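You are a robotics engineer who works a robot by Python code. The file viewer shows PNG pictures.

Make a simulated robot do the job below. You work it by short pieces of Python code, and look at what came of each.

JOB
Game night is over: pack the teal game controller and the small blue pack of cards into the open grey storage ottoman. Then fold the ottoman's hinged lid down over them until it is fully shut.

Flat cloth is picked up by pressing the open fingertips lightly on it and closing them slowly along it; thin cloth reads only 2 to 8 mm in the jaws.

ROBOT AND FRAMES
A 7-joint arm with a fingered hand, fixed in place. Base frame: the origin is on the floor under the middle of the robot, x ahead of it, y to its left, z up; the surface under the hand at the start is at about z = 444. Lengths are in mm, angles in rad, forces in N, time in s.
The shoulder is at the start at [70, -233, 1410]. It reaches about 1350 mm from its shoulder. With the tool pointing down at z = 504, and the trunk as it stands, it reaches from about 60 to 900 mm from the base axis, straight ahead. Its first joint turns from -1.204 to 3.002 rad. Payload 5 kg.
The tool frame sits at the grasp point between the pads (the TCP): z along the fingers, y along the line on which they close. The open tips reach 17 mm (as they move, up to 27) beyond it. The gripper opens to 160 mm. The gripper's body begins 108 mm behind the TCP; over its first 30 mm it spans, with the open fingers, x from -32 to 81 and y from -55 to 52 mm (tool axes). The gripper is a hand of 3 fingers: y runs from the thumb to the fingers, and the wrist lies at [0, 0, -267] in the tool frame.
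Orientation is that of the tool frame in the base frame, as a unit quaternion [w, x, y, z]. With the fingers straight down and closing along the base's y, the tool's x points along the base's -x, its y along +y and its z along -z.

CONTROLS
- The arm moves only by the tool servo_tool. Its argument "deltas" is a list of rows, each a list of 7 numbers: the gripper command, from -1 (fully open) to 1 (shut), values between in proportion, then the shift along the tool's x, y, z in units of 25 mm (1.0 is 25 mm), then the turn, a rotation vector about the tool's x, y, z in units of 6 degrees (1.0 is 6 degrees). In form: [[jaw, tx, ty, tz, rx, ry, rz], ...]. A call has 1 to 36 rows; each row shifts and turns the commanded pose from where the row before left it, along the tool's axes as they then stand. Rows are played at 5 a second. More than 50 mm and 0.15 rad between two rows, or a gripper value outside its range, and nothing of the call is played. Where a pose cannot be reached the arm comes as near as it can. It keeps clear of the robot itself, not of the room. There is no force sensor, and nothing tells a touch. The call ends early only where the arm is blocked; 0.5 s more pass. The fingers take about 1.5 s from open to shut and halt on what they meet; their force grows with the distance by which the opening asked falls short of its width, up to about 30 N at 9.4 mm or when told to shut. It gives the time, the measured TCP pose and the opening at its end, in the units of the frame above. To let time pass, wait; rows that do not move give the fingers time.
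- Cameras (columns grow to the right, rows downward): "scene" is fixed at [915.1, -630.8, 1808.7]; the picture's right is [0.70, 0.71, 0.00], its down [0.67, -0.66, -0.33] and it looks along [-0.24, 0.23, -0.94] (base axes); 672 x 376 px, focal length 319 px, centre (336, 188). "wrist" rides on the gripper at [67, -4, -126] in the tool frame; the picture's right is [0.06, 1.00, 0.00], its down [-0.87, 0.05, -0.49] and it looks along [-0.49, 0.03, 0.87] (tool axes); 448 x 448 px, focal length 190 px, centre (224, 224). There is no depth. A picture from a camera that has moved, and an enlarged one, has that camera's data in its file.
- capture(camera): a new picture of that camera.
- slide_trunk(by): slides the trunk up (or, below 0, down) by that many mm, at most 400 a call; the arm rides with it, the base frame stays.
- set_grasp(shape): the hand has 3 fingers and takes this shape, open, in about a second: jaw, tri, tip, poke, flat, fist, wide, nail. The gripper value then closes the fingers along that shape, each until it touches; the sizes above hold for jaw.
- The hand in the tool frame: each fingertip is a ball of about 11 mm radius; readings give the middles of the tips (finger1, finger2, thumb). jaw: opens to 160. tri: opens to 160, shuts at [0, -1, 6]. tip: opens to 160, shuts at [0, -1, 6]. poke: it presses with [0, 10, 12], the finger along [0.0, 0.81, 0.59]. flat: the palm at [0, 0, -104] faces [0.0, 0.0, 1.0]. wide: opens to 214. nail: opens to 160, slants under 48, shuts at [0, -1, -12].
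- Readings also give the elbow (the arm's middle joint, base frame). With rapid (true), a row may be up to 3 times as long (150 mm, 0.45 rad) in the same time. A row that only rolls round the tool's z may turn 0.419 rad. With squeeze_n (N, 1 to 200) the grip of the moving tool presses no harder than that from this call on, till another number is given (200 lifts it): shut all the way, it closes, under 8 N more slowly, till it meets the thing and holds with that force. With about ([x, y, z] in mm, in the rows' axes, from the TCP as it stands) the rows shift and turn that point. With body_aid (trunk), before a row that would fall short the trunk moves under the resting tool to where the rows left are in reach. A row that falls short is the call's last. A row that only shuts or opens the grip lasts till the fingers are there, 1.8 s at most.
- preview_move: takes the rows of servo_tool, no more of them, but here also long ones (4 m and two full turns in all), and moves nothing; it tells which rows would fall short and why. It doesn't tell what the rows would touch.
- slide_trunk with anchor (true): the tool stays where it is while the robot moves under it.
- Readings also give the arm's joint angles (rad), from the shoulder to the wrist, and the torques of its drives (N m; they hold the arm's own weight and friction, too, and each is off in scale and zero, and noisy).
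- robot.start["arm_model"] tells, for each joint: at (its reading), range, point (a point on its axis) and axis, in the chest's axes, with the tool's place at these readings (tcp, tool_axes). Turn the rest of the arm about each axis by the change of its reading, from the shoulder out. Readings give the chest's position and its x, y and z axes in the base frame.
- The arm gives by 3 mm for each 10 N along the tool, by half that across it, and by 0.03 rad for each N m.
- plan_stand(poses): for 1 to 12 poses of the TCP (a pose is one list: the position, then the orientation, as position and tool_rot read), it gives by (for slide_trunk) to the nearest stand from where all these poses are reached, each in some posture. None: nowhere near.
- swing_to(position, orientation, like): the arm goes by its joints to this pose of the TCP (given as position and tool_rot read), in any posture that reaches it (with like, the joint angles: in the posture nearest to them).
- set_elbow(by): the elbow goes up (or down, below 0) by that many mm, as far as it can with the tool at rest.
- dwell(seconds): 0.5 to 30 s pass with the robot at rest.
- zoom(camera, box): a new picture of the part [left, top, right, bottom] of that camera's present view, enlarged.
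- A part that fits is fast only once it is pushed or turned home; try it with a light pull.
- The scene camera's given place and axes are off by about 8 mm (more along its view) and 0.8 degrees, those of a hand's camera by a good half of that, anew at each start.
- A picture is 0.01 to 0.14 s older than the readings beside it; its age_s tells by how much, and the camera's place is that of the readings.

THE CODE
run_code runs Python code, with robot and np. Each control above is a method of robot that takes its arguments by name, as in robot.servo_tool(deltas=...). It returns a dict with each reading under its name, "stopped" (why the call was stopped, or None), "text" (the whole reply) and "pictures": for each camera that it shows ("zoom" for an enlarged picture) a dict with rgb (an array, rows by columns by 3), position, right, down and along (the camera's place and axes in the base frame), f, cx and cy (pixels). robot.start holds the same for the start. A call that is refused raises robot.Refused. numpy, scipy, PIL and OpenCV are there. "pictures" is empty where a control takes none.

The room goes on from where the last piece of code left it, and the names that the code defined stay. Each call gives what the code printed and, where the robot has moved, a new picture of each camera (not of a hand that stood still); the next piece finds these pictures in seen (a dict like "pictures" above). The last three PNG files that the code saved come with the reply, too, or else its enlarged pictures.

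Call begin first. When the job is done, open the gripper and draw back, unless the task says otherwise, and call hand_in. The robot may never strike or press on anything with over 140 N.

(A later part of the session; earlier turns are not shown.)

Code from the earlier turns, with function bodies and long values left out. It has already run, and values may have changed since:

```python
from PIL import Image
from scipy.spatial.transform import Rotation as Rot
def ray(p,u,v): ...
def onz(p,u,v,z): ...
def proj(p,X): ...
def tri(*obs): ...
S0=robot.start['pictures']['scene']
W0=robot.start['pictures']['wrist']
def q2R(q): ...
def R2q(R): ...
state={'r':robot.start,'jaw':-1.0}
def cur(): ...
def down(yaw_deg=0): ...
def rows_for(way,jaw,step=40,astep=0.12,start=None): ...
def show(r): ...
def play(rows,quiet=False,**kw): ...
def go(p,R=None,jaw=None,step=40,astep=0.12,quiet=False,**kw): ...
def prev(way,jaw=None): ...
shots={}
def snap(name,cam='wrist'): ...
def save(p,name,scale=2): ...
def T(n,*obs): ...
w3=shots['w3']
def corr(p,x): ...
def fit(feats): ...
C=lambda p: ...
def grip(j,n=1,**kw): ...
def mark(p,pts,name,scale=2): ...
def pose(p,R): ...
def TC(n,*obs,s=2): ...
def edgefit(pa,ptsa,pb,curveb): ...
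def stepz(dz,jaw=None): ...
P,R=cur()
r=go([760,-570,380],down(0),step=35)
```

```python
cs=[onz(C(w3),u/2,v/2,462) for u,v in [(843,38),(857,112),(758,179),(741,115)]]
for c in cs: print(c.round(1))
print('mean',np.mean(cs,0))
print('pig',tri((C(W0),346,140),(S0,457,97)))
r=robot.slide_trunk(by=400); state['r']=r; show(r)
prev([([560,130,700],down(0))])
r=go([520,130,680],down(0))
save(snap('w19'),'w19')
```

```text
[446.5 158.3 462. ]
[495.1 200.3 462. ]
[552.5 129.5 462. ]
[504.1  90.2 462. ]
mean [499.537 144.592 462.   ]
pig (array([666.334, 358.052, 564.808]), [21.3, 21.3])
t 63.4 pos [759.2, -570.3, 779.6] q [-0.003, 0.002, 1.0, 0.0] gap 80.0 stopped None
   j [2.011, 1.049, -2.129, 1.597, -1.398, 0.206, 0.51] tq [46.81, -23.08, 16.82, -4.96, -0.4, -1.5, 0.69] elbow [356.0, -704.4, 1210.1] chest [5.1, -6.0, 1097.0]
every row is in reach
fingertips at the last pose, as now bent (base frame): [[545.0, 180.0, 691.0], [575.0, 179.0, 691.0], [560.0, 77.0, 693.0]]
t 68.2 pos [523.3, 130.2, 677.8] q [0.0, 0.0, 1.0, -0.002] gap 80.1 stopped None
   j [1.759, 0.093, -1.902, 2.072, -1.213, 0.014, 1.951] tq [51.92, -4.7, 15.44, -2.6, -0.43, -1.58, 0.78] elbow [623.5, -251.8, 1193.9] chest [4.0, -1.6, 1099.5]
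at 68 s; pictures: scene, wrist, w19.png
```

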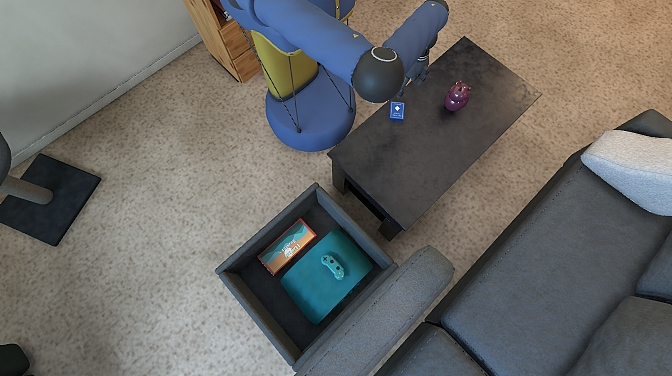

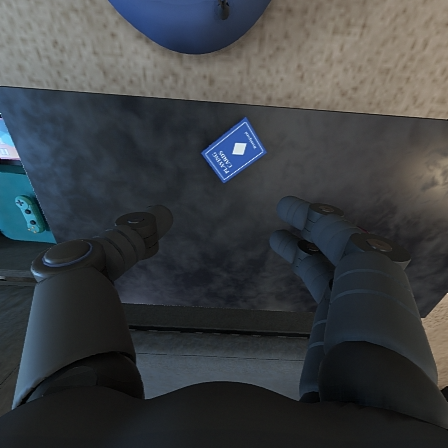

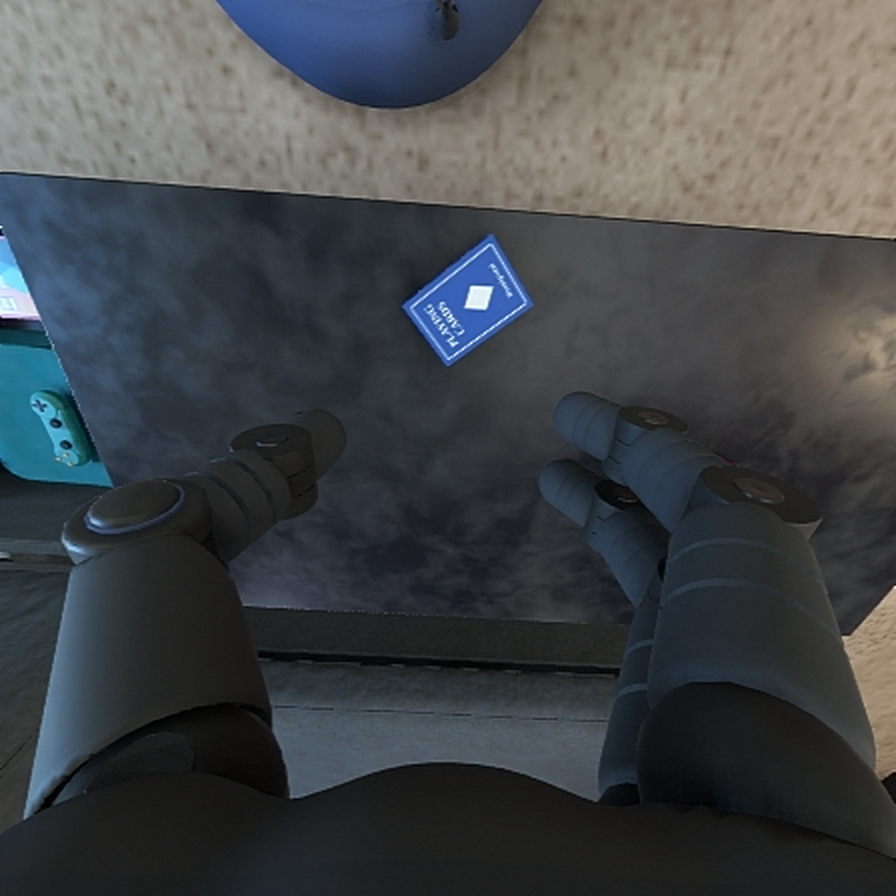

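```python
w19=shots['w19']
cs=[TC('c1',(w3,843,38),(w19,492,235)),TC('c2',(w3,857,112),(w19,534,305)),TC('c3',(w3,758,179),(w19,449,366)),TC('c4',(w3,741,115),(w19,403,307))]
print(np.mean(cs,0))
prev([([500,143,580],down(-49)),([500,143,463],down(-49))])
grip(-0.25)
r=go([500,143,560],down(-49),step=30)
save(snap('w20'),'w20')
```

```text
c1 [445.2 159.  460.4] [0.9, 0.9]
c2 [494.4 200.6 461.1] [0.5, 0.5]
c3 [552.1 131.4 459.2] [0.0, 0.0]
c4 [503.3  89.5 462.3] [1.0, 1.0]
[498.762 145.139 460.746]
every row is in reach
fingertips at the last pose, as now bent (base frame): [[526.0, 187.0, 457.0], [545.0, 164.0, 456.0], [459.0, 108.0, 457.0]]
jaw -0.25 gap 97.8 tips [[15.0, 59.9, 5.9], [-14.2, 60.1, 6.9], [-0.2, -61.9, 5.1]] pos [523.4, 130.1, 677.9]
t 71.0 pos [498.2, 143.0, 558.9] q [-0.001, 0.415, 0.91, 0.001] gap 97.9 stopped None
   j [1.553, 0.052, -1.967, 1.991, -1.213, -0.178, 2.766] tq [52.19, -6.56, 15.1, 1.04, -0.28, -1.57, 0.56] elbow [631.3, -226.3, 1071.9] chest [4.0, -0.8, 1097.3]
at 71 s; pictures: scene, wrist, w20.png
```

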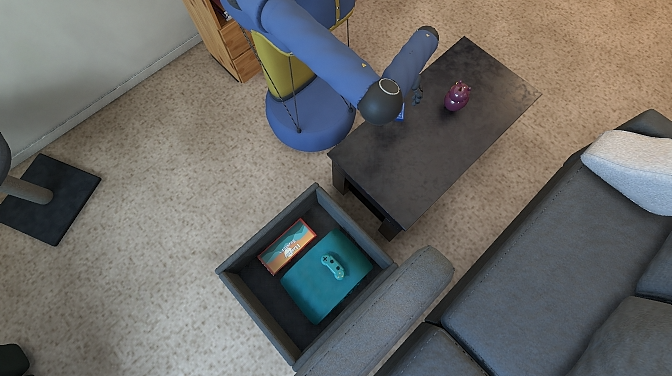

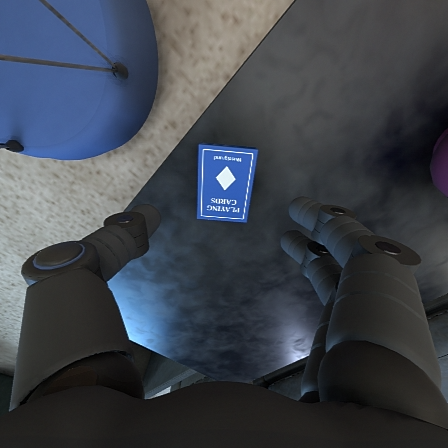

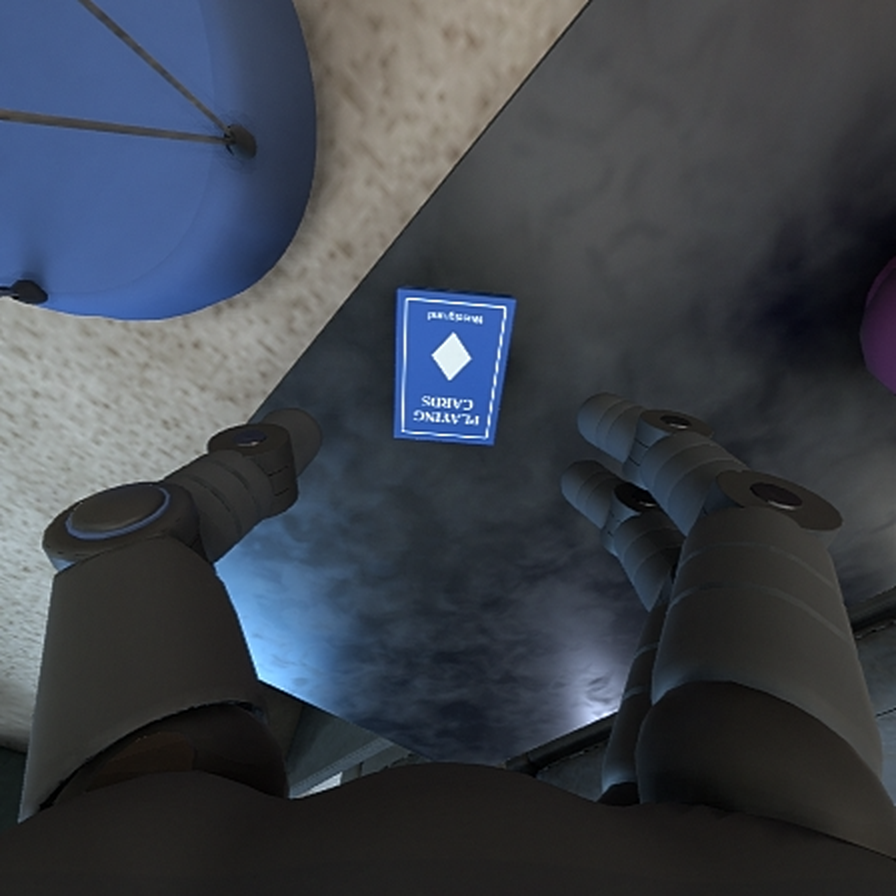

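```python
w20=shots['w20']
cs=[TC('c1',(w3,843,38),(w19,492,235),(w20,397,291)),TC('c2',(w3,857,112),(w19,534,305),(w20,516,298)),TC('c3',(w3,758,179),(w19,449,366),(w20,494,444)),TC('c4',(w3,741,115),(w19,403,307),(w20,394,437))]
cc=np.mean(cs,0);print(cc)
for z in (438,441,444,447): print(z,proj(C(w3),[cs[3][0],cs[3][1],z])*2,proj(C(w3),[cs[2][0],cs[2][1],z])*2)
Image.fromarray(w3['rgb']).crop((355,10,435,100)).resize((800,900),Image.LANCZOS).save('c1.png')
r=go([cc[0],cc[1],480],down(-49.5),step=20)
save(snap('w21'),'w21')
```

```text
c1 [444.9 159.2 460. ] [1.1, 0.7, 0.5]
c2 [494.1 201.9 459.2] [0.6, 1.1, 0.8]
c3 [552.4 131.9 458.8] [0.4, 0.4, 0.8]
c4 [502.7  89.9 460.7] [1.5, 1.1, 1.2]
[498.504 145.705 459.654]
438 [725.447 120.007] [744.355 182.163]
441 [727.329 119.191] [746.243 181.795]
444 [729.237 118.362] [748.156 181.422]
447 [731.171 117.523] [750.094 181.044]
t 72.3 pos [499.7, 146.2, 480.6] q [0.003, 0.417, 0.909, -0.001] gap 97.9 stopped None
   j [1.442, 0.033, -2.04, 1.887, -1.162, -0.274, 2.691] tq [51.43, -8.8, 14.62, 3.22, -0.35, -1.51, 0.6] elbow [624.0, -217.7, 1014.9] chest [5.1, -1.1, 1106.1]
at 72 s; pictures: scene, wrist, c1.png, w21.png
```

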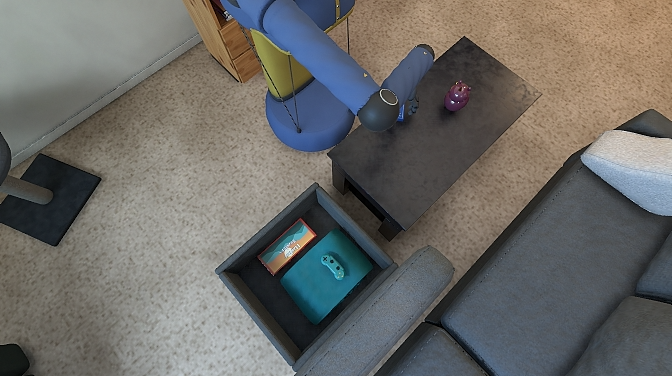

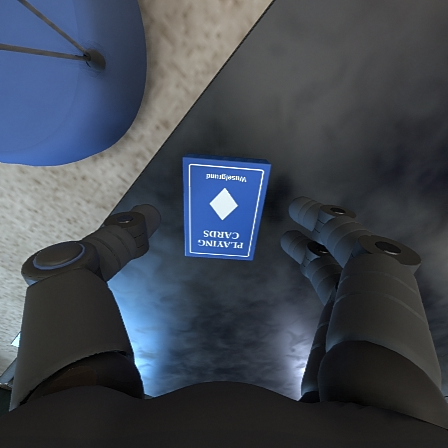

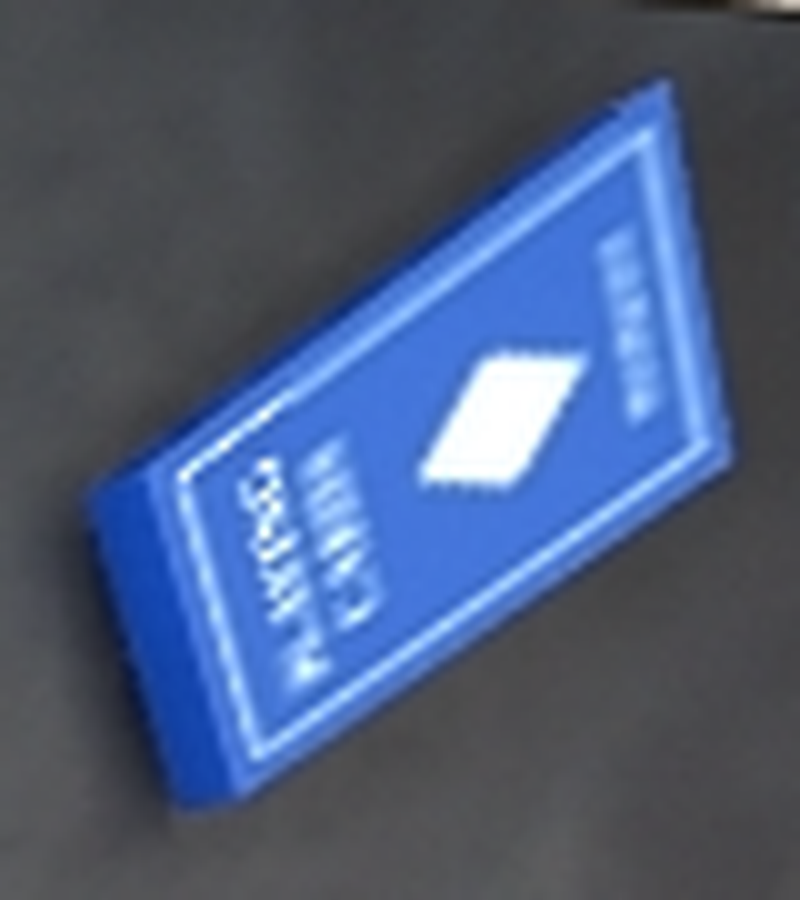

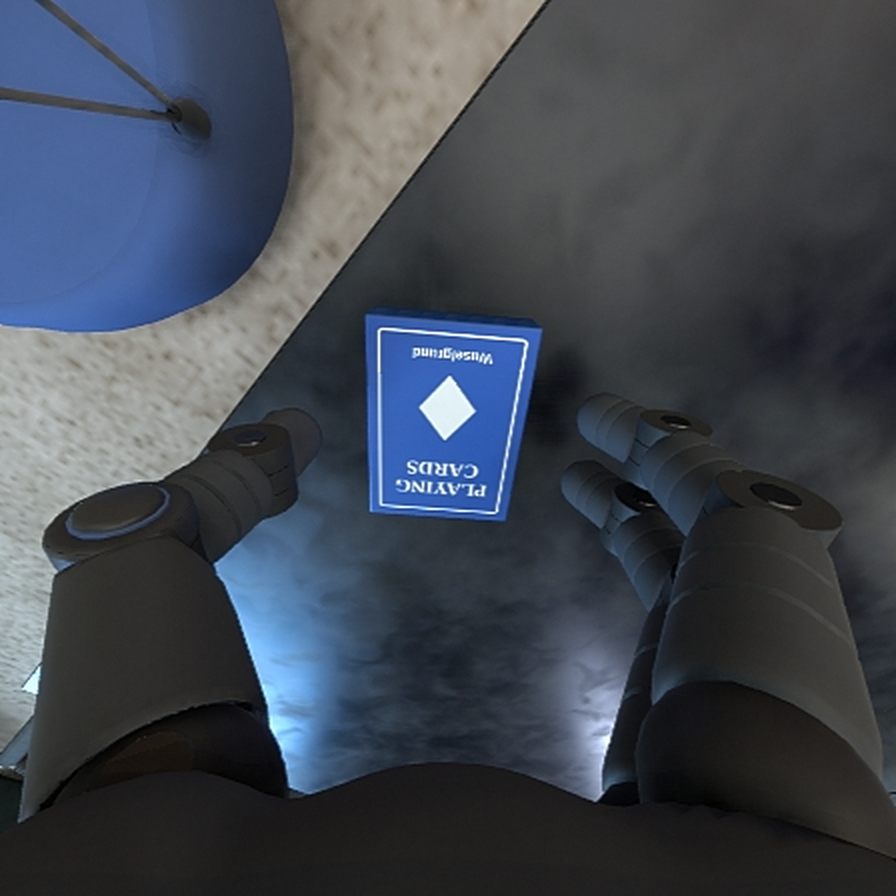

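```python
r=go([cc[0],cc[1],461],down(-49.5),step=10)
if r['position'][2]>462.2:
    r=stepz(461-r['position'][2])
r=grip(1.0,squeeze_n=12)
r=grip(1.0,2)
show(r)
save(snap('w22'),'w22')
P,R=cur()
r=go(P+[0,0,24],R,step=8)
print(r['fingertips'])
```

```text
t 73.1 pos [498.4, 145.4, 461.6] q [0.001, 0.42, 0.907, 0.004] gap 97.1 stopped None
   j [1.414, 0.042, -2.053, 1.868, -1.14, -0.295, 2.669] tq [48.18, -8.11, 12.43, 1.43, -0.45, -1.11, 0.74] elbow [625.5, -225.7, 1000.6] chest [4.6, -1.4, 1106.2]
jaw 1.0 gap 84.8 tips [[15.2, 52.2, 6.3], [-14.8, 54.1, 5.5], [0.2, -53.8, 4.6]] pos [498.7, 145.5, 461.3]
jaw 1.0 gap 67.0 tips [[15.0, 44.9, 5.7], [-15.6, 45.4, 6.5], [-0.6, -45.0, 4.3]] pos [498.6, 145.3, 462.1]
t 74.9 pos [498.6, 145.3, 462.1] q [-0.002, 0.421, 0.907, 0.002] gap 67.0 stopped None
   j [1.415, 0.042, -2.051, 1.866, -1.141, -0.291, 2.669] tq [48.18, -9.5, 12.1, 2.83, -0.29, -1.57, 0.62] elbow [624.2, -222.5, 1001.2] chest [5.2, -2.0, 1104.0]
t 76.0 pos [496.6, 144.3, 485.1] q [-0.002, 0.421, 0.907, 0.001] gap 44.4 stopped None
   j [1.452, 0.042, -2.037, 1.906, -1.157, -0.267, 2.707] tq [52.7, -8.13, 15.28, 3.02, -0.34, -1.43, 0.63] elbow [626.8, -220.8, 1018.3] chest [6.8, -1.2, 1101.7]
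[[14.1, 29.7, 4.5], [-14.5, 29.4, 5.6], [0.3, -29.4, 2.7]]
at 76 s; pictures: scene, wrist, w22.png
```

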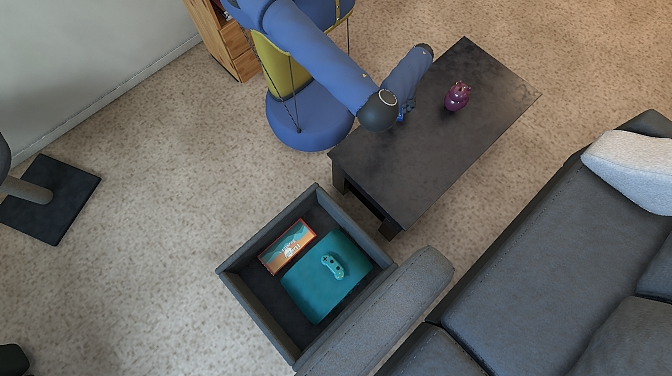

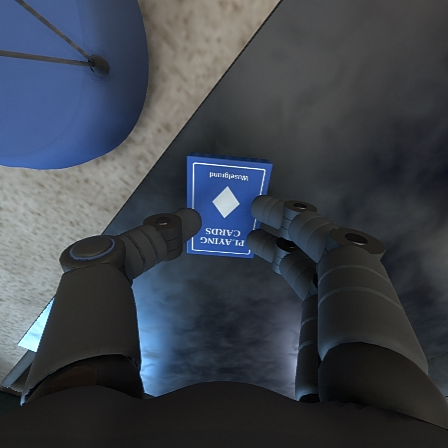

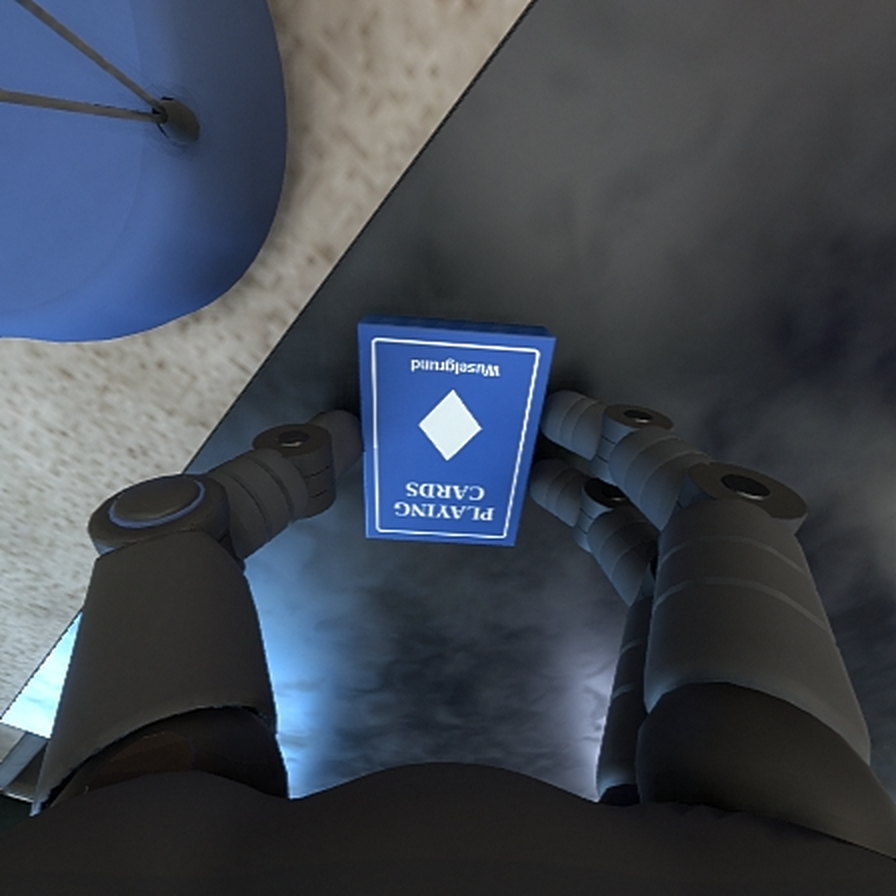

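```python
r=grip(-0.1)
r=grip(-0.1,2)
w23=snap('w23');save(w23,'w23')
```

```text
jaw -0.1 gap 88.5 tips [[15.7, 53.7, 6.6], [-14.8, 54.9, 8.0], [-0.2, -55.8, 4.3]] pos [496.6, 144.4, 485.3]
jaw -0.1 gap 88.5 tips [[15.7, 53.7, 6.6], [-14.8, 54.9, 8.0], [-0.2, -55.8, 4.3]] pos [496.6, 144.4, 485.3]
at 79 s; pictures: scene, wrist, w23.png
```

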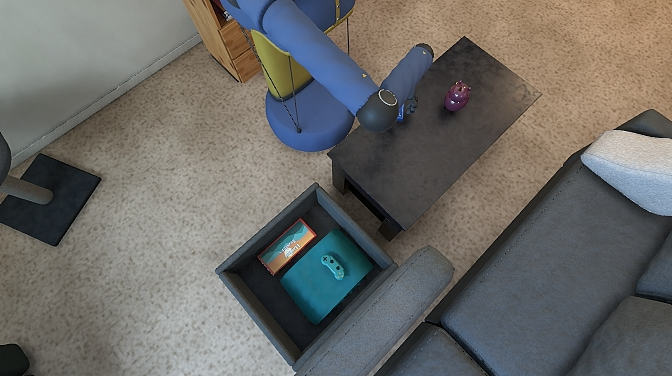

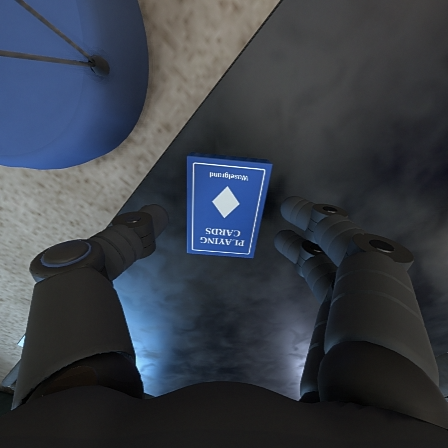

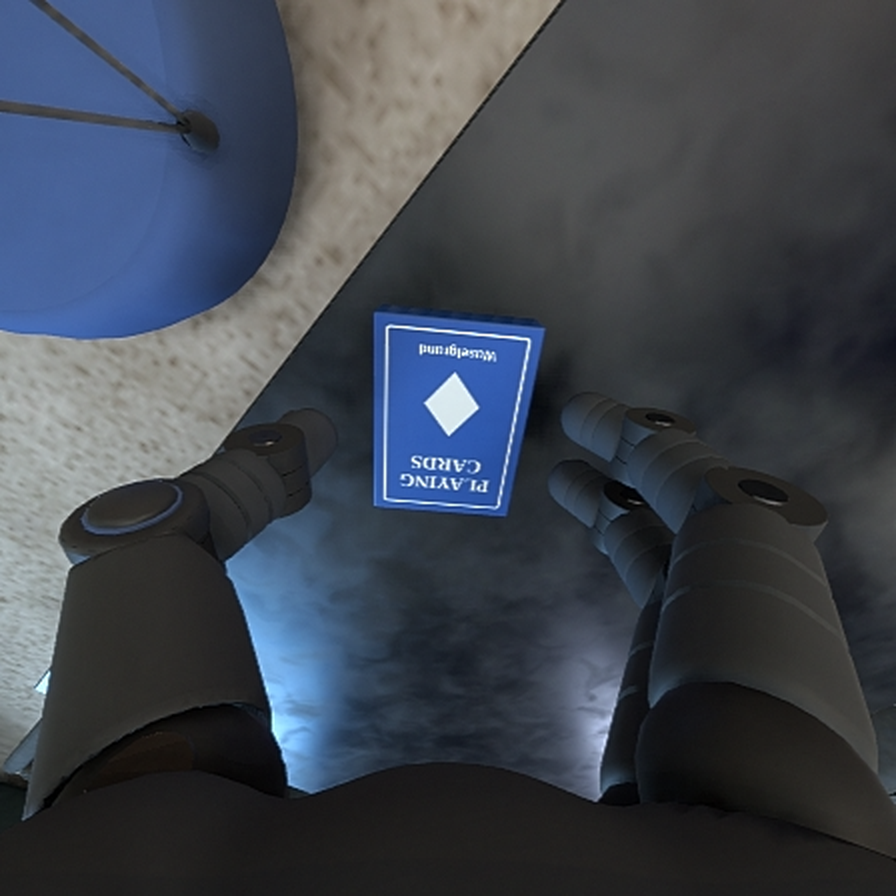

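```python
cs=[onz(C(w23),u/2,v/2,460) for u,v in [(374,312),(545,328),(506,517),(374,505)]]
cc=np.mean(cs,0);print(cs,cc)
r=go([cc[0],cc[1],464],down(-49.8),step=10)
r=grip(0.05)
show(r)
r=grip(1.0,squeeze_n=15)
for i in range(3): r=grip(1.0,3)
show(r)
save(snap('w24'),'w24')
```

```text
[array([441.043, 159.842, 460.   ]), array([491.877, 200.556, 460.   ]), array([549.055, 128.979, 460.   ]), array([497.182,  89.203, 460.   ])] [494.789 144.645 460.   ]
t 80.1 pos [495.1, 144.7, 463.2] q [0.002, 0.421, 0.907, -0.001] gap 88.6 stopped None
   j [1.422, 0.033, -2.053, 1.878, -1.15, -0.29, 2.69] tq [50.42, -9.01, 15.03, 2.42, -0.32, -1.56, 0.71] elbow [625.3, -217.9, 1004.0] chest [6.9, -1.1, 1102.1]
jaw 0.05 gap 74.6 tips [[14.9, 47.5, 5.7], [-15.2, 47.6, 6.7], [-0.1, -49.6, 5.6]] pos [495.1, 144.7, 463.4]
t 81.2 pos [495.1, 144.7, 463.4] q [0.002, 0.421, 0.907, 0.0] gap 74.6 stopped None
   j [1.422, 0.033, -2.053, 1.878, -1.15, -0.29, 2.69] tq [51.57, -9.11, 15.41, 3.4, -0.4, -1.43, 0.75] elbow [625.3, -217.9, 1004.0] chest [6.8, -1.2, 1102.1]
jaw 1.0 gap 60.5 tips [[15.3, 41.7, 6.4], [-15.3, 41.8, 6.1], [0.4, -41.7, 5.0]] pos [495.1, 144.6, 463.2]
jaw 1.0 gap 60.6 tips [[15.2, 41.3, 6.1], [-15.3, 41.8, 6.1], [0.4, -41.7, 5.0]] pos [495.1, 144.7, 463.2]
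jaw 1.0 gap 60.6 tips [[15.2, 41.3, 6.1], [-15.3, 41.8, 6.1], [0.4, -41.7, 5.0]] pos [495.1, 144.7, 463.2]
jaw 1.0 gap 60.6 tips [[15.2, 41.3, 6.1], [-15.3, 41.8, 6.1], [0.4, -41.7, 5.0]] pos [495.1, 144.7, 463.2]
t 84.5 pos [495.1, 144.7, 463.2] q [0.002, 0.421, 0.907, 0.0] gap 60.6 stopped None
   j [1.422, 0.033, -2.053, 1.878, -1.148, -0.29, 2.69] tq [51.37, -9.24, 14.26, 2.0, -0.3, -1.48, 0.7] elbow [625.3, -217.9, 1004.0] chest [6.8, -1.2, 1102.1]
at 85 s; pictures: scene, wrist, w24.png
```

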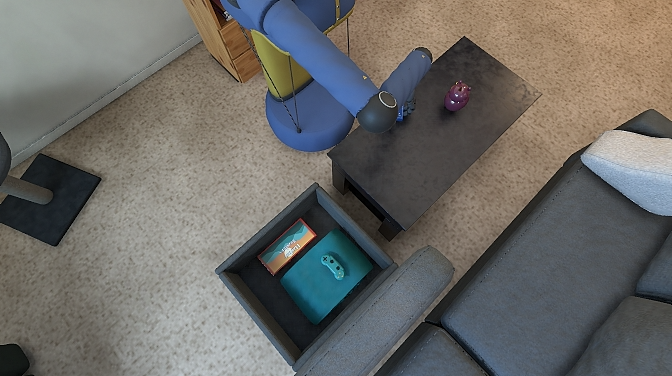

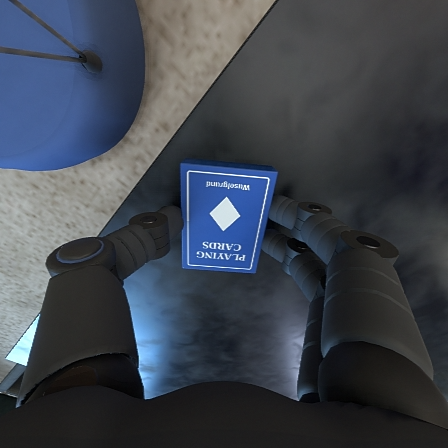

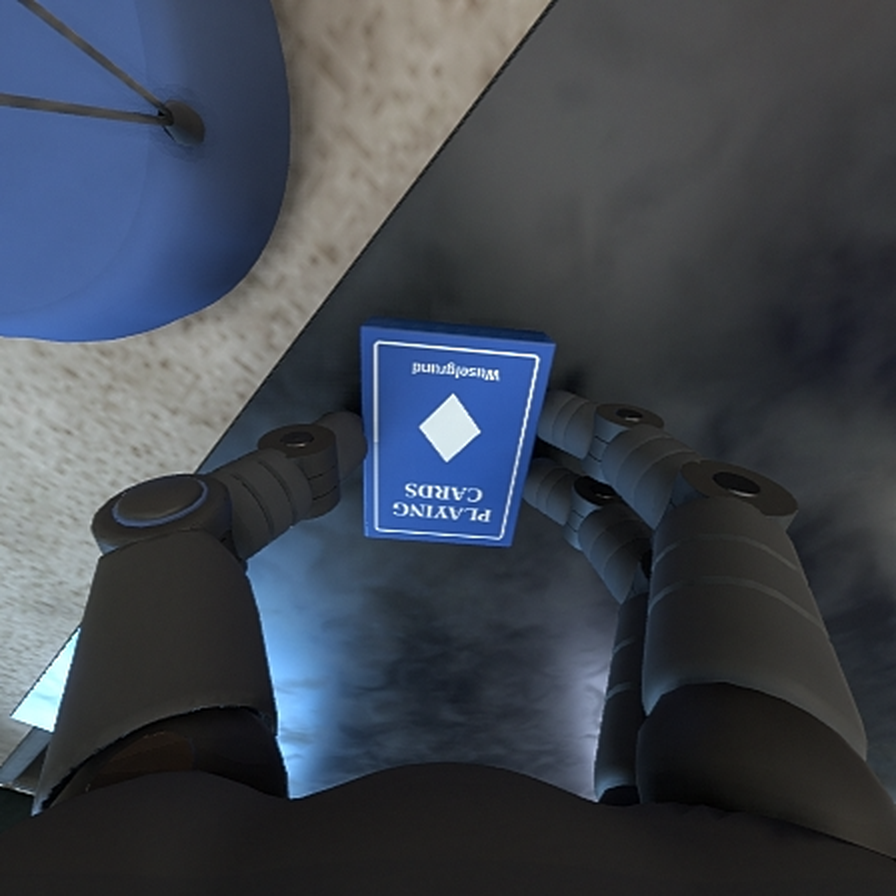

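```python
P,R=cur()
r=go(P+[0,0,10],R,step=5)
save(snap('w25'),'w25')
if r['finger_gap']>58:
    r=go(P+[0,0,30],R,step=8)
print(r['fingertips'])
```

```text
t 85.4 pos [494.3, 144.7, 474.7] q [0.002, 0.421, 0.907, 0.0] gap 60.6 stopped None
   j [1.435, 0.035, -2.042, 1.892, -1.161, -0.283, 2.702] tq [53.02, -7.99, 15.79, 2.79, -0.55, -1.44, 0.72] elbow [623.8, -218.5, 1011.1] chest [6.8, -1.2, 1102.1]
t 86.4 pos [497.1, 143.6, 491.9] q [0.002, 0.421, 0.907, 0.0] gap 60.6 stopped None
   j [1.454, 0.042, -2.021, 1.913, -1.18, -0.265, 2.716] tq [51.1, -8.83, 14.55, 1.41, -0.41, -1.58, 0.61] elbow [625.6, -224.5, 1023.1] chest [6.8, -1.2, 1102.1]
[[15.2, 41.3, 6.1], [-15.3, 41.8, 6.1], [0.4, -41.7, 5.0]]
at 86 s; pictures: scene, wrist, w25.png
```

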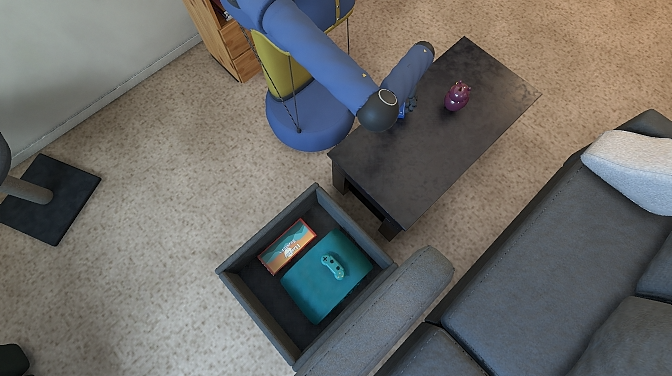

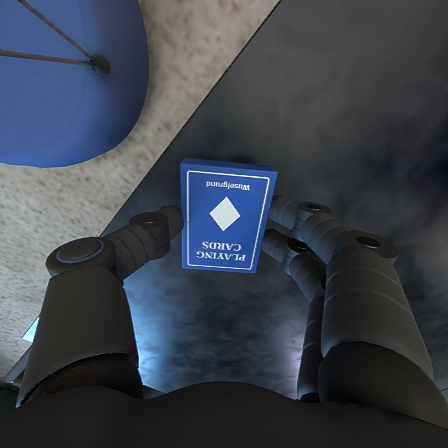

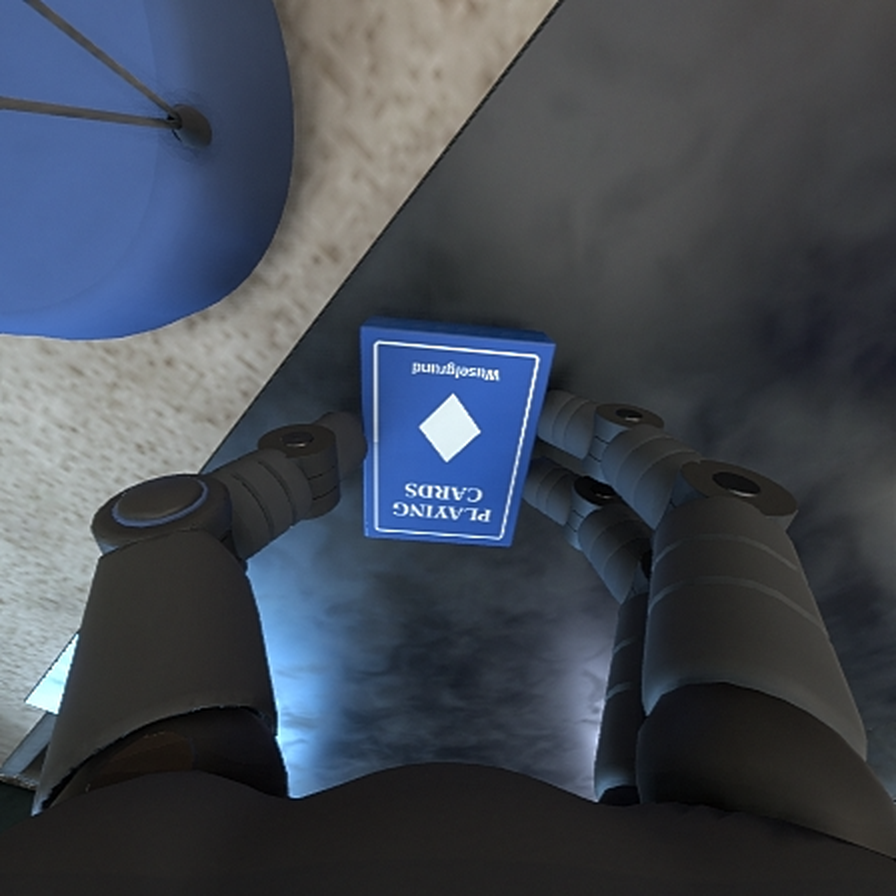

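```python
r=go([500,140,540],down(-49),step=20)
rows=rows_for([([640,-150,545],down(-15)),([720,-420,545],down(0)),([770,-660,530],down(0))],1.0,step=30)
print(robot.preview_move(deltas=rows[:36])['text'])
r=play(rows)
r=robot.slide_trunk(by=-200,anchor=True); state['r']=r; show(r)
r=robot.slide_trunk(by=-210); state['r']=r; show(r)
save(snap('w26'),'w26')
```

```text
t 87.4 pos [498.9, 141.2, 542.4] q [0.002, 0.413, 0.911, 0.003] gap 60.6 stopped None
   j [1.51, 0.059, -1.979, 1.969, -1.211, -0.22, 2.735] tq [50.55, -7.7, 14.87, 1.95, -0.43, -1.55, 0.74] elbow [630.2, -233.7, 1058.7] chest [5.3, -2.0, 1105.6]
every row is in reach
fingertips at the last pose, as now bent (base frame): [[755.0, -620.0, 523.0], [785.0, -620.0, 523.0], [769.0, -703.0, 524.0]]
t 94.5 pos [767.1, -660.5, 526.5] q [0.001, 0.002, 1.0, -0.002] gap 60.3 stopped None
   j [1.538, 1.028, -2.061, 1.297, -1.063, 0.108, 0.307] tq [49.03, -4.48, 15.21, -3.78, -0.54, -1.55, 0.66] elbow [387.2, -697.0, 1095.2] chest [4.9, -6.9, 1121.7]
t 98.2 pos [769.0, -660.9, 528.3] q [-0.004, 0.001, 1.0, -0.001] gap 60.3 stopped None
   j [1.826, 1.096, -2.033, 1.41, -1.363, 0.145, 0.307] tq [46.6, -17.71, 16.17, -4.32, -0.55, -1.41, 0.62] elbow [352.9, -716.7, 980.1] chest [4.2, -6.2, 921.8]
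t 101.3 pos [767.5, -659.8, 318.6] q [-0.005, 0.001, 1.0, -0.001] gap 60.3 stopped None
   j [1.813, 1.096, -2.019, 1.405, -1.365, 0.141, 0.302] tq [46.79, -17.39, 16.06, -3.65, -0.34, -1.54, 0.59] elbow [353.5, -717.7, 771.4] chest [2.9, -4.4, 714.8]
at 101 s; pictures: scene, wrist, w26.png
```

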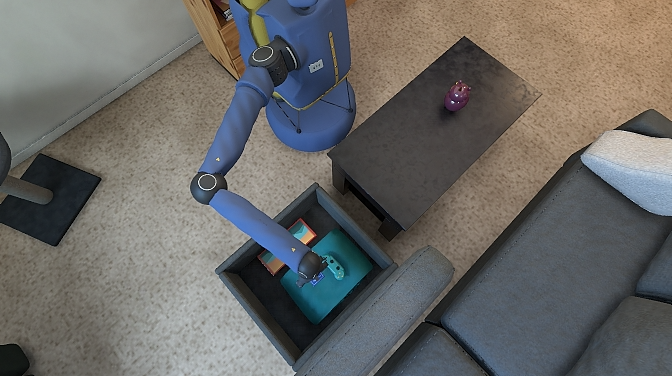

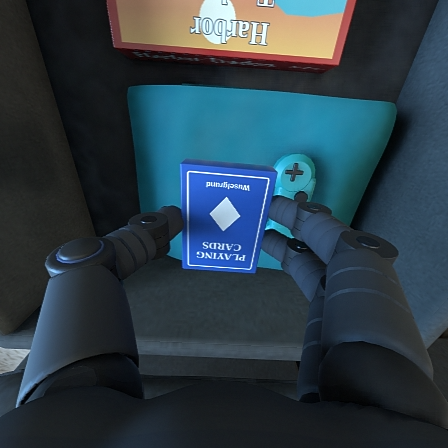

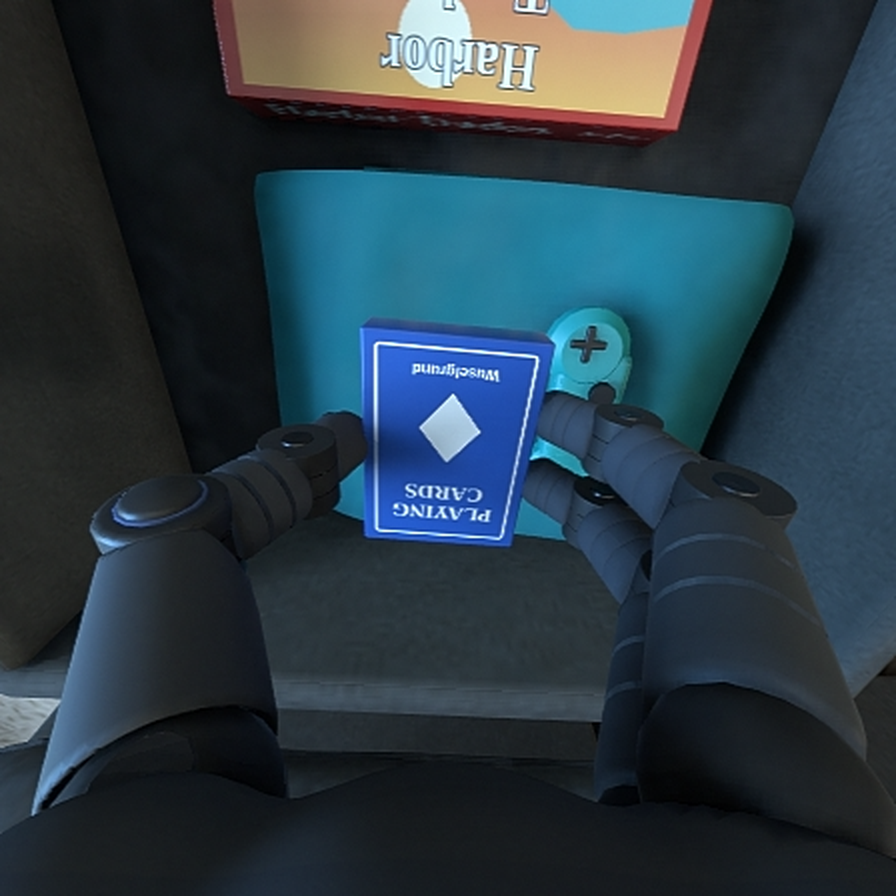

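```python
r=go([790,-682,230],down(0),step=22)
r=go([790,-682,194],down(0),step=12)
save(snap('w27'),'w27')
for i in range(4): r=stepz(-4)
save(snap('w28'),'w28')
```

```text
t 102.8 pos [791.3, -681.9, 230.4] q [-0.001, 0.001, 1.0, 0.0] gap 60.3 stopped None
   j [1.733, 1.033, -2.121, 1.279, -1.196, 0.187, 0.264] tq [49.93, -13.78, 15.39, -4.27, -0.25, -1.46, 0.58] elbow [381.5, -699.0, 739.8] chest [2.3, -4.1, 709.1]
t 104.0 pos [790.4, -681.7, 194.0] q [0.0, 0.001, 1.0, 0.0] gap 60.3 stopped None
   j [1.676, 1.025, -2.112, 1.264, -1.148, 0.176, 0.265] tq [49.96, -10.94, 15.57, -4.75, -0.32, -1.71, 0.68] elbow [391.6, -695.4, 722.7] chest [2.2, -4.0, 709.1]
[790.5, -681.2, 189.3] [0.0, 0.001, 1.0, 0.0] 60.3 [49.01, -11.11, 14.82, -5.76, -0.38, -1.49, 0.63] [6.1, 6.1, 5.0]
[789.4, -681.2, 187.3] [0.0, 0.001, 1.0, 0.0] 60.4 [46.96, -9.53, 13.29, -5.51, -0.4, -1.52, 0.45] [6.1, 6.1, 5.0]
[789.7, -681.2, 181.7] [0.0, 0.001, 1.0, 0.0] 60.4 [45.64, -10.59, 13.38, -5.21, -0.42, -1.63, 0.88] [6.1, 6.1, 5.0]
[790.8, -682.2, 179.5] [0.0, 0.001, 1.0, 0.0] 60.4 [45.46, -10.23, 12.32, -4.25, -0.34, -1.64, 0.67] [6.1, 6.1, 5.0]
at 107 s; pictures: scene, wrist, w27.png, w28.png
```

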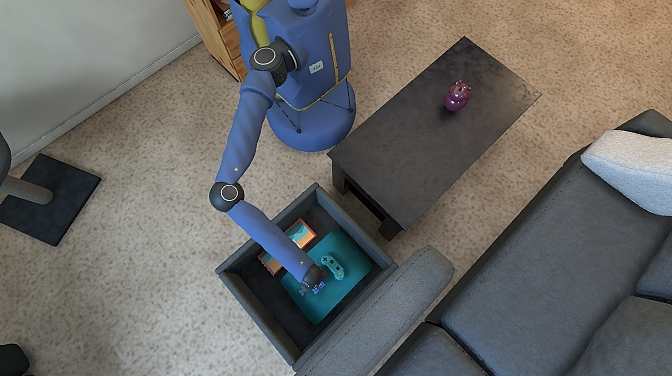

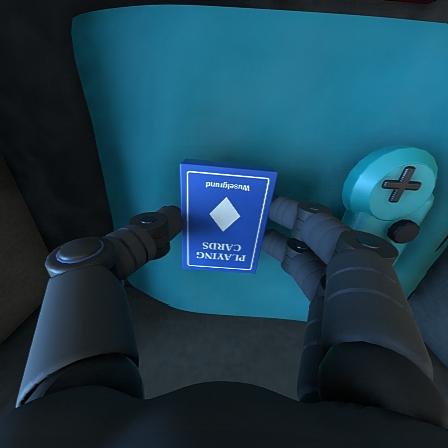

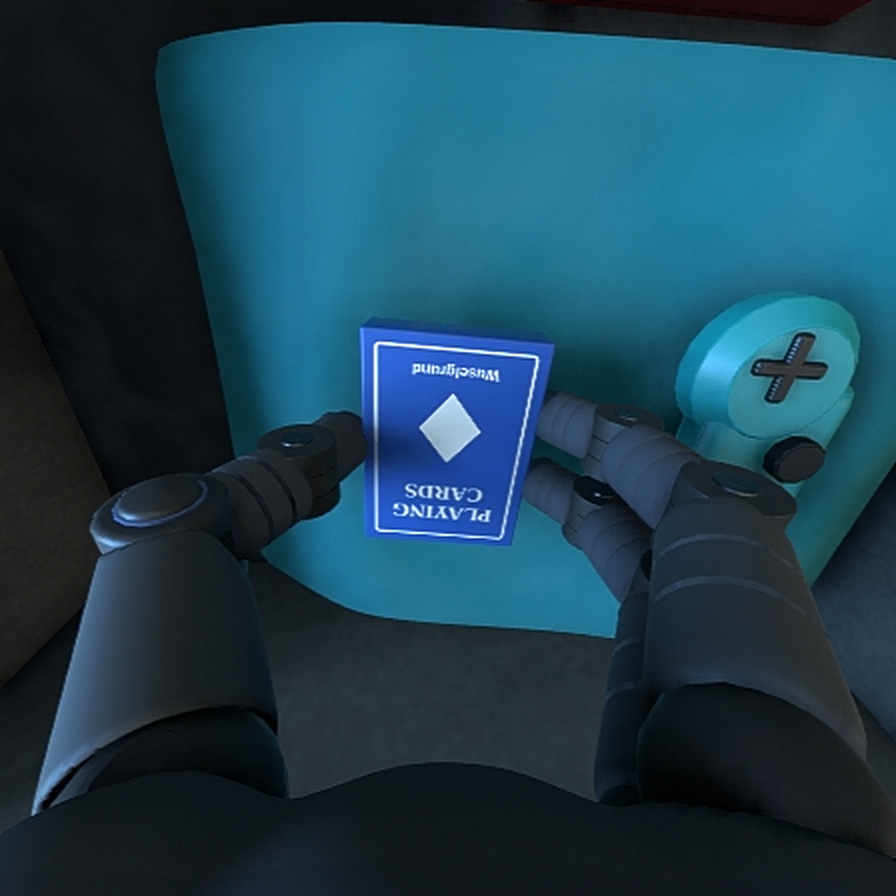

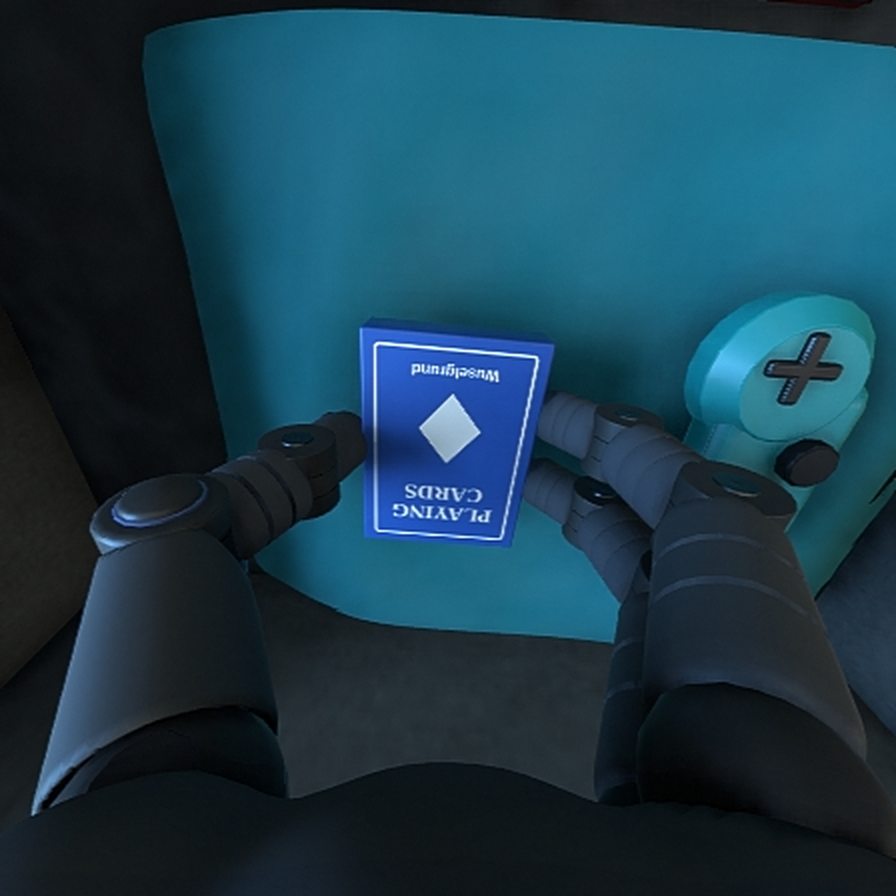

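```python
r=stepz(3)
r=grip(0.1)
r=grip(-0.03)
P,R=cur()
r=go(P+[0,0,50],R,step=15)
save(snap('w29'),'w29')
r=go([740,-650,420],down(0),step=35)
save(snap('w30'),'w30')
```

```text
[790.4, -682.0, 179.7] [0.0, 0.001, 1.0, 0.0] 60.4 [46.9, -10.05, 13.0, -4.41, -0.73, -1.42, 0.73] [6.1, 6.1, 5.0]
jaw 0.1 gap 72.8 tips [[15.3, 46.8, 6.2], [-14.5, 47.0, 5.6], [0.4, -47.6, 4.9]] pos [789.8, -682.5, 180.5]
jaw -0.03 gap 84.1 tips [[15.3, 52.6, 6.7], [-15.6, 54.6, 6.8], [-0.3, -53.0, 4.9]] pos [789.9, -682.4, 180.6]
t 110.3 pos [789.3, -681.9, 229.2] q [0.002, 0.001, 1.0, 0.001] gap 82.7 stopped None
   j [1.714, 1.04, -2.084, 1.283, -1.208, 0.169, 0.258] tq [48.02, -13.14, 14.33, -5.07, -0.47, -1.45, 0.67] elbow [383.2, -702.9, 737.0] chest [2.1, -3.9, 709.0]
t 112.2 pos [741.9, -647.8, 422.2] q [0.004, -0.003, 1.0, 0.0] gap 82.7 stopped None
   j [2.087, 1.119, -2.173, 1.525, -1.443, 0.213, 0.349] tq [44.34, -26.91, 17.24, -5.25, -0.4, -1.43, 0.85] elbow [318.3, -724.0, 828.0] chest [3.5, -4.6, 710.3]
at 112 s; pictures: scene, wrist, w29.png, w30.png
```

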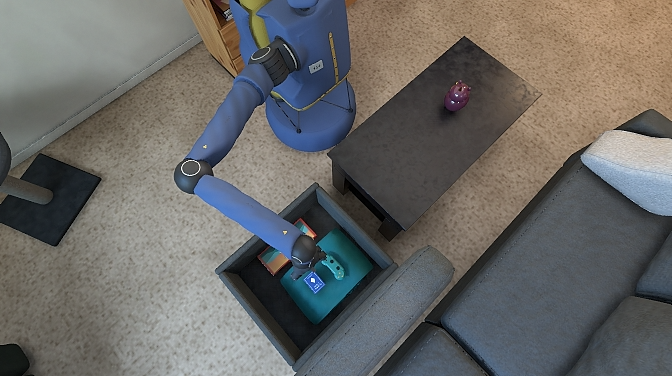

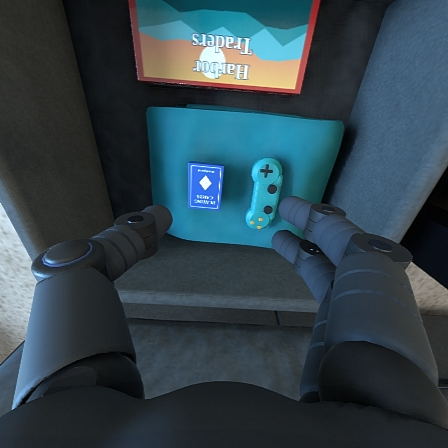

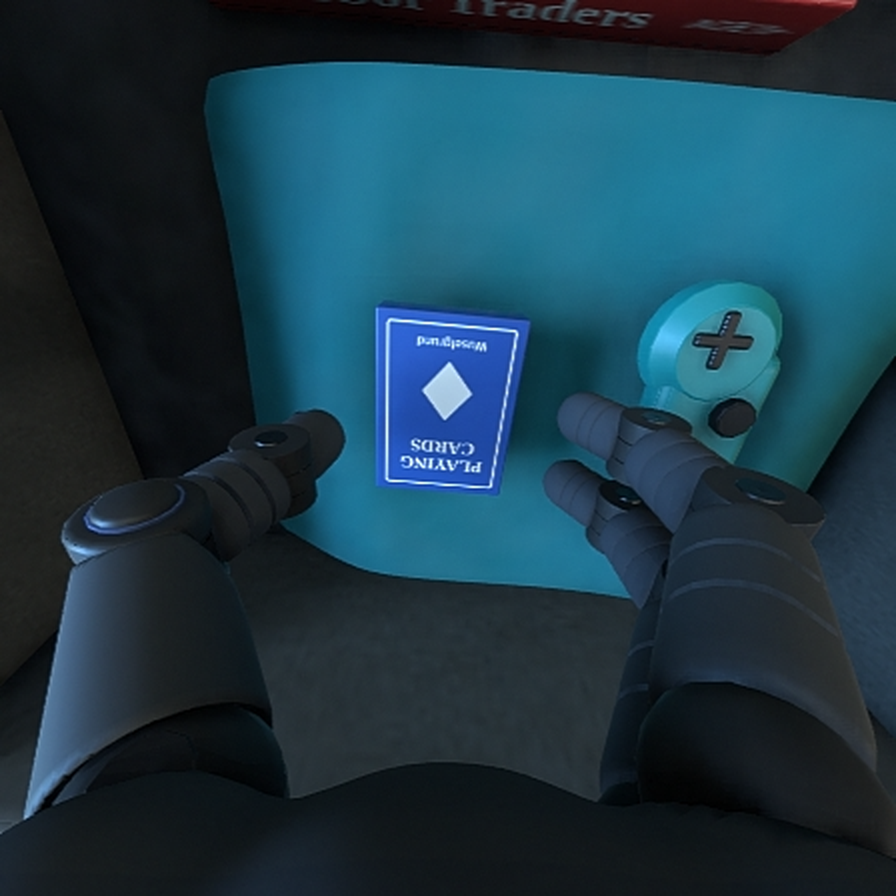

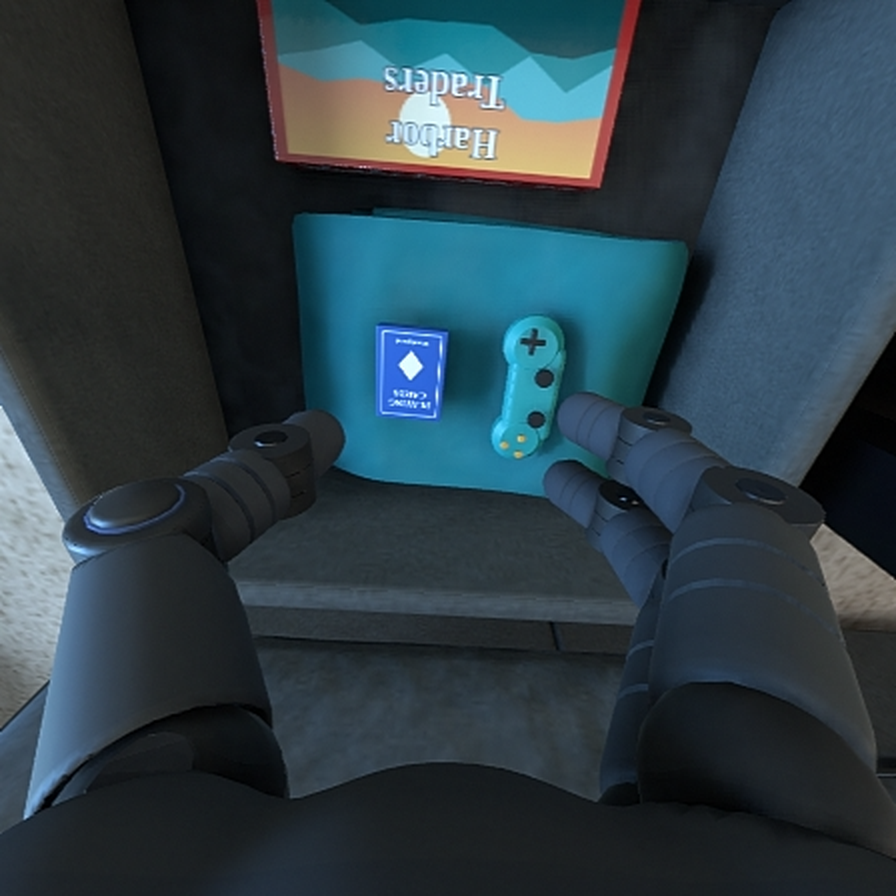

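```python
r=robot.slide_trunk(by=400); state['r']=r; show(r)
grip(-1.0)
Rs=Rot.from_euler('x',-45,degrees=True)*down(-90)
print(Rs.as_matrix())
prev([([740,-200,850],down(-45)),([880,-30,780],Rs)])
print(robot.plan_stand(poses=[pose([880,-30,780],Rs)])['text'])
```

```text
t 117.8 pos [742.7, -649.2, 820.5] q [0.003, -0.004, 1.0, 0.0] gap 82.7 stopped None
   j [2.096, 1.119, -2.183, 1.534, -1.44, 0.216, 0.356] tq [43.76, -27.64, 17.49, -4.14, -0.41, -1.55, 0.62] elbow [319.5, -724.1, 1229.9] chest [5.1, -7.3, 1109.6]
jaw -1.0 gap 159.5 tips [[15.3, 90.1, 6.0], [-15.8, 91.2, 7.3], [-0.9, -91.9, 4.3]] pos [743.0, -649.2, 821.0]
[[-0.     1.     0.   ]
 [ 0.707  0.    -0.707]
 [-0.707 -0.    -0.707]]
would fall short: row 7 (row 7: joint 3, 5 at its end (1 is at the shoulder); short by 19.0 mm and 0.087 rad; the last pose is in reach with the trunk moved by 300.0 mm; with body_aid the robot looks for a place from which the rows are in reach)
fingertips at the last pose, as now bent (base frame): [[970.0, -23.0, 764.0], [971.0, -44.0, 785.0], [788.0, -32.0, 776.0]]
by: 300.0
at 119 s; pictures: scene, wrist
```

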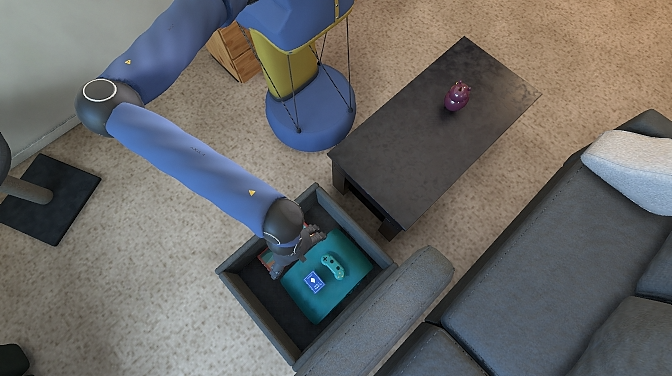

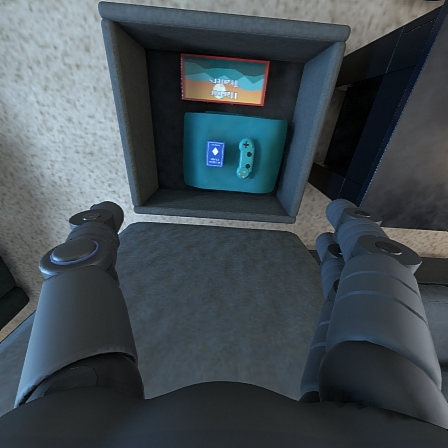

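```python
shots['w31']=snap('w31')
r=robot.slide_trunk(by=150,anchor=True); state['r']=r; show(r)
Rs=Rot.from_euler('x',-25,degrees=True)*down(-90)
way=[([740,-200,850],down(-45)),([900,-80,780],Rs)]
pr=prev(way)
if 'every row' in pr['text']:
    r=play(rows_for(way,-1.0))
    save(snap('w32'),'w32')
```

```text
t 121.9 pos [743.1, -649.3, 820.0] q [-0.001, -0.003, 1.0, 0.0] gap 159.5 stopped None
   j [1.88, 1.11, -2.21, 1.513, -1.216, 0.148, 0.38] tq [45.31, -18.3, 16.23, -3.84, -0.48, -1.52, 0.64] elbow [339.7, -723.3, 1325.8] chest [5.9, -7.9, 1261.3]
every row is in reach
fingertips at the last pose, as now bent (base frame): [[990.0, -68.0, 769.0], [991.0, -96.0, 781.0], [808.0, -81.0, 776.0]]
t 126.9 pos [898.5, -80.0, 781.4] q [0.154, 0.69, 0.691, -0.153] gap 159.5 stopped None
   j [1.705, -0.01, -2.278, 1.126, -1.382, 0.222, 2.655] tq [66.89, -5.18, 9.21, -8.77, -1.6, -1.85, 0.7] elbow [629.5, -196.9, 1311.5] chest [7.4, -1.6, 1261.6]
at 127 s; pictures: scene, wrist, w32.png
```

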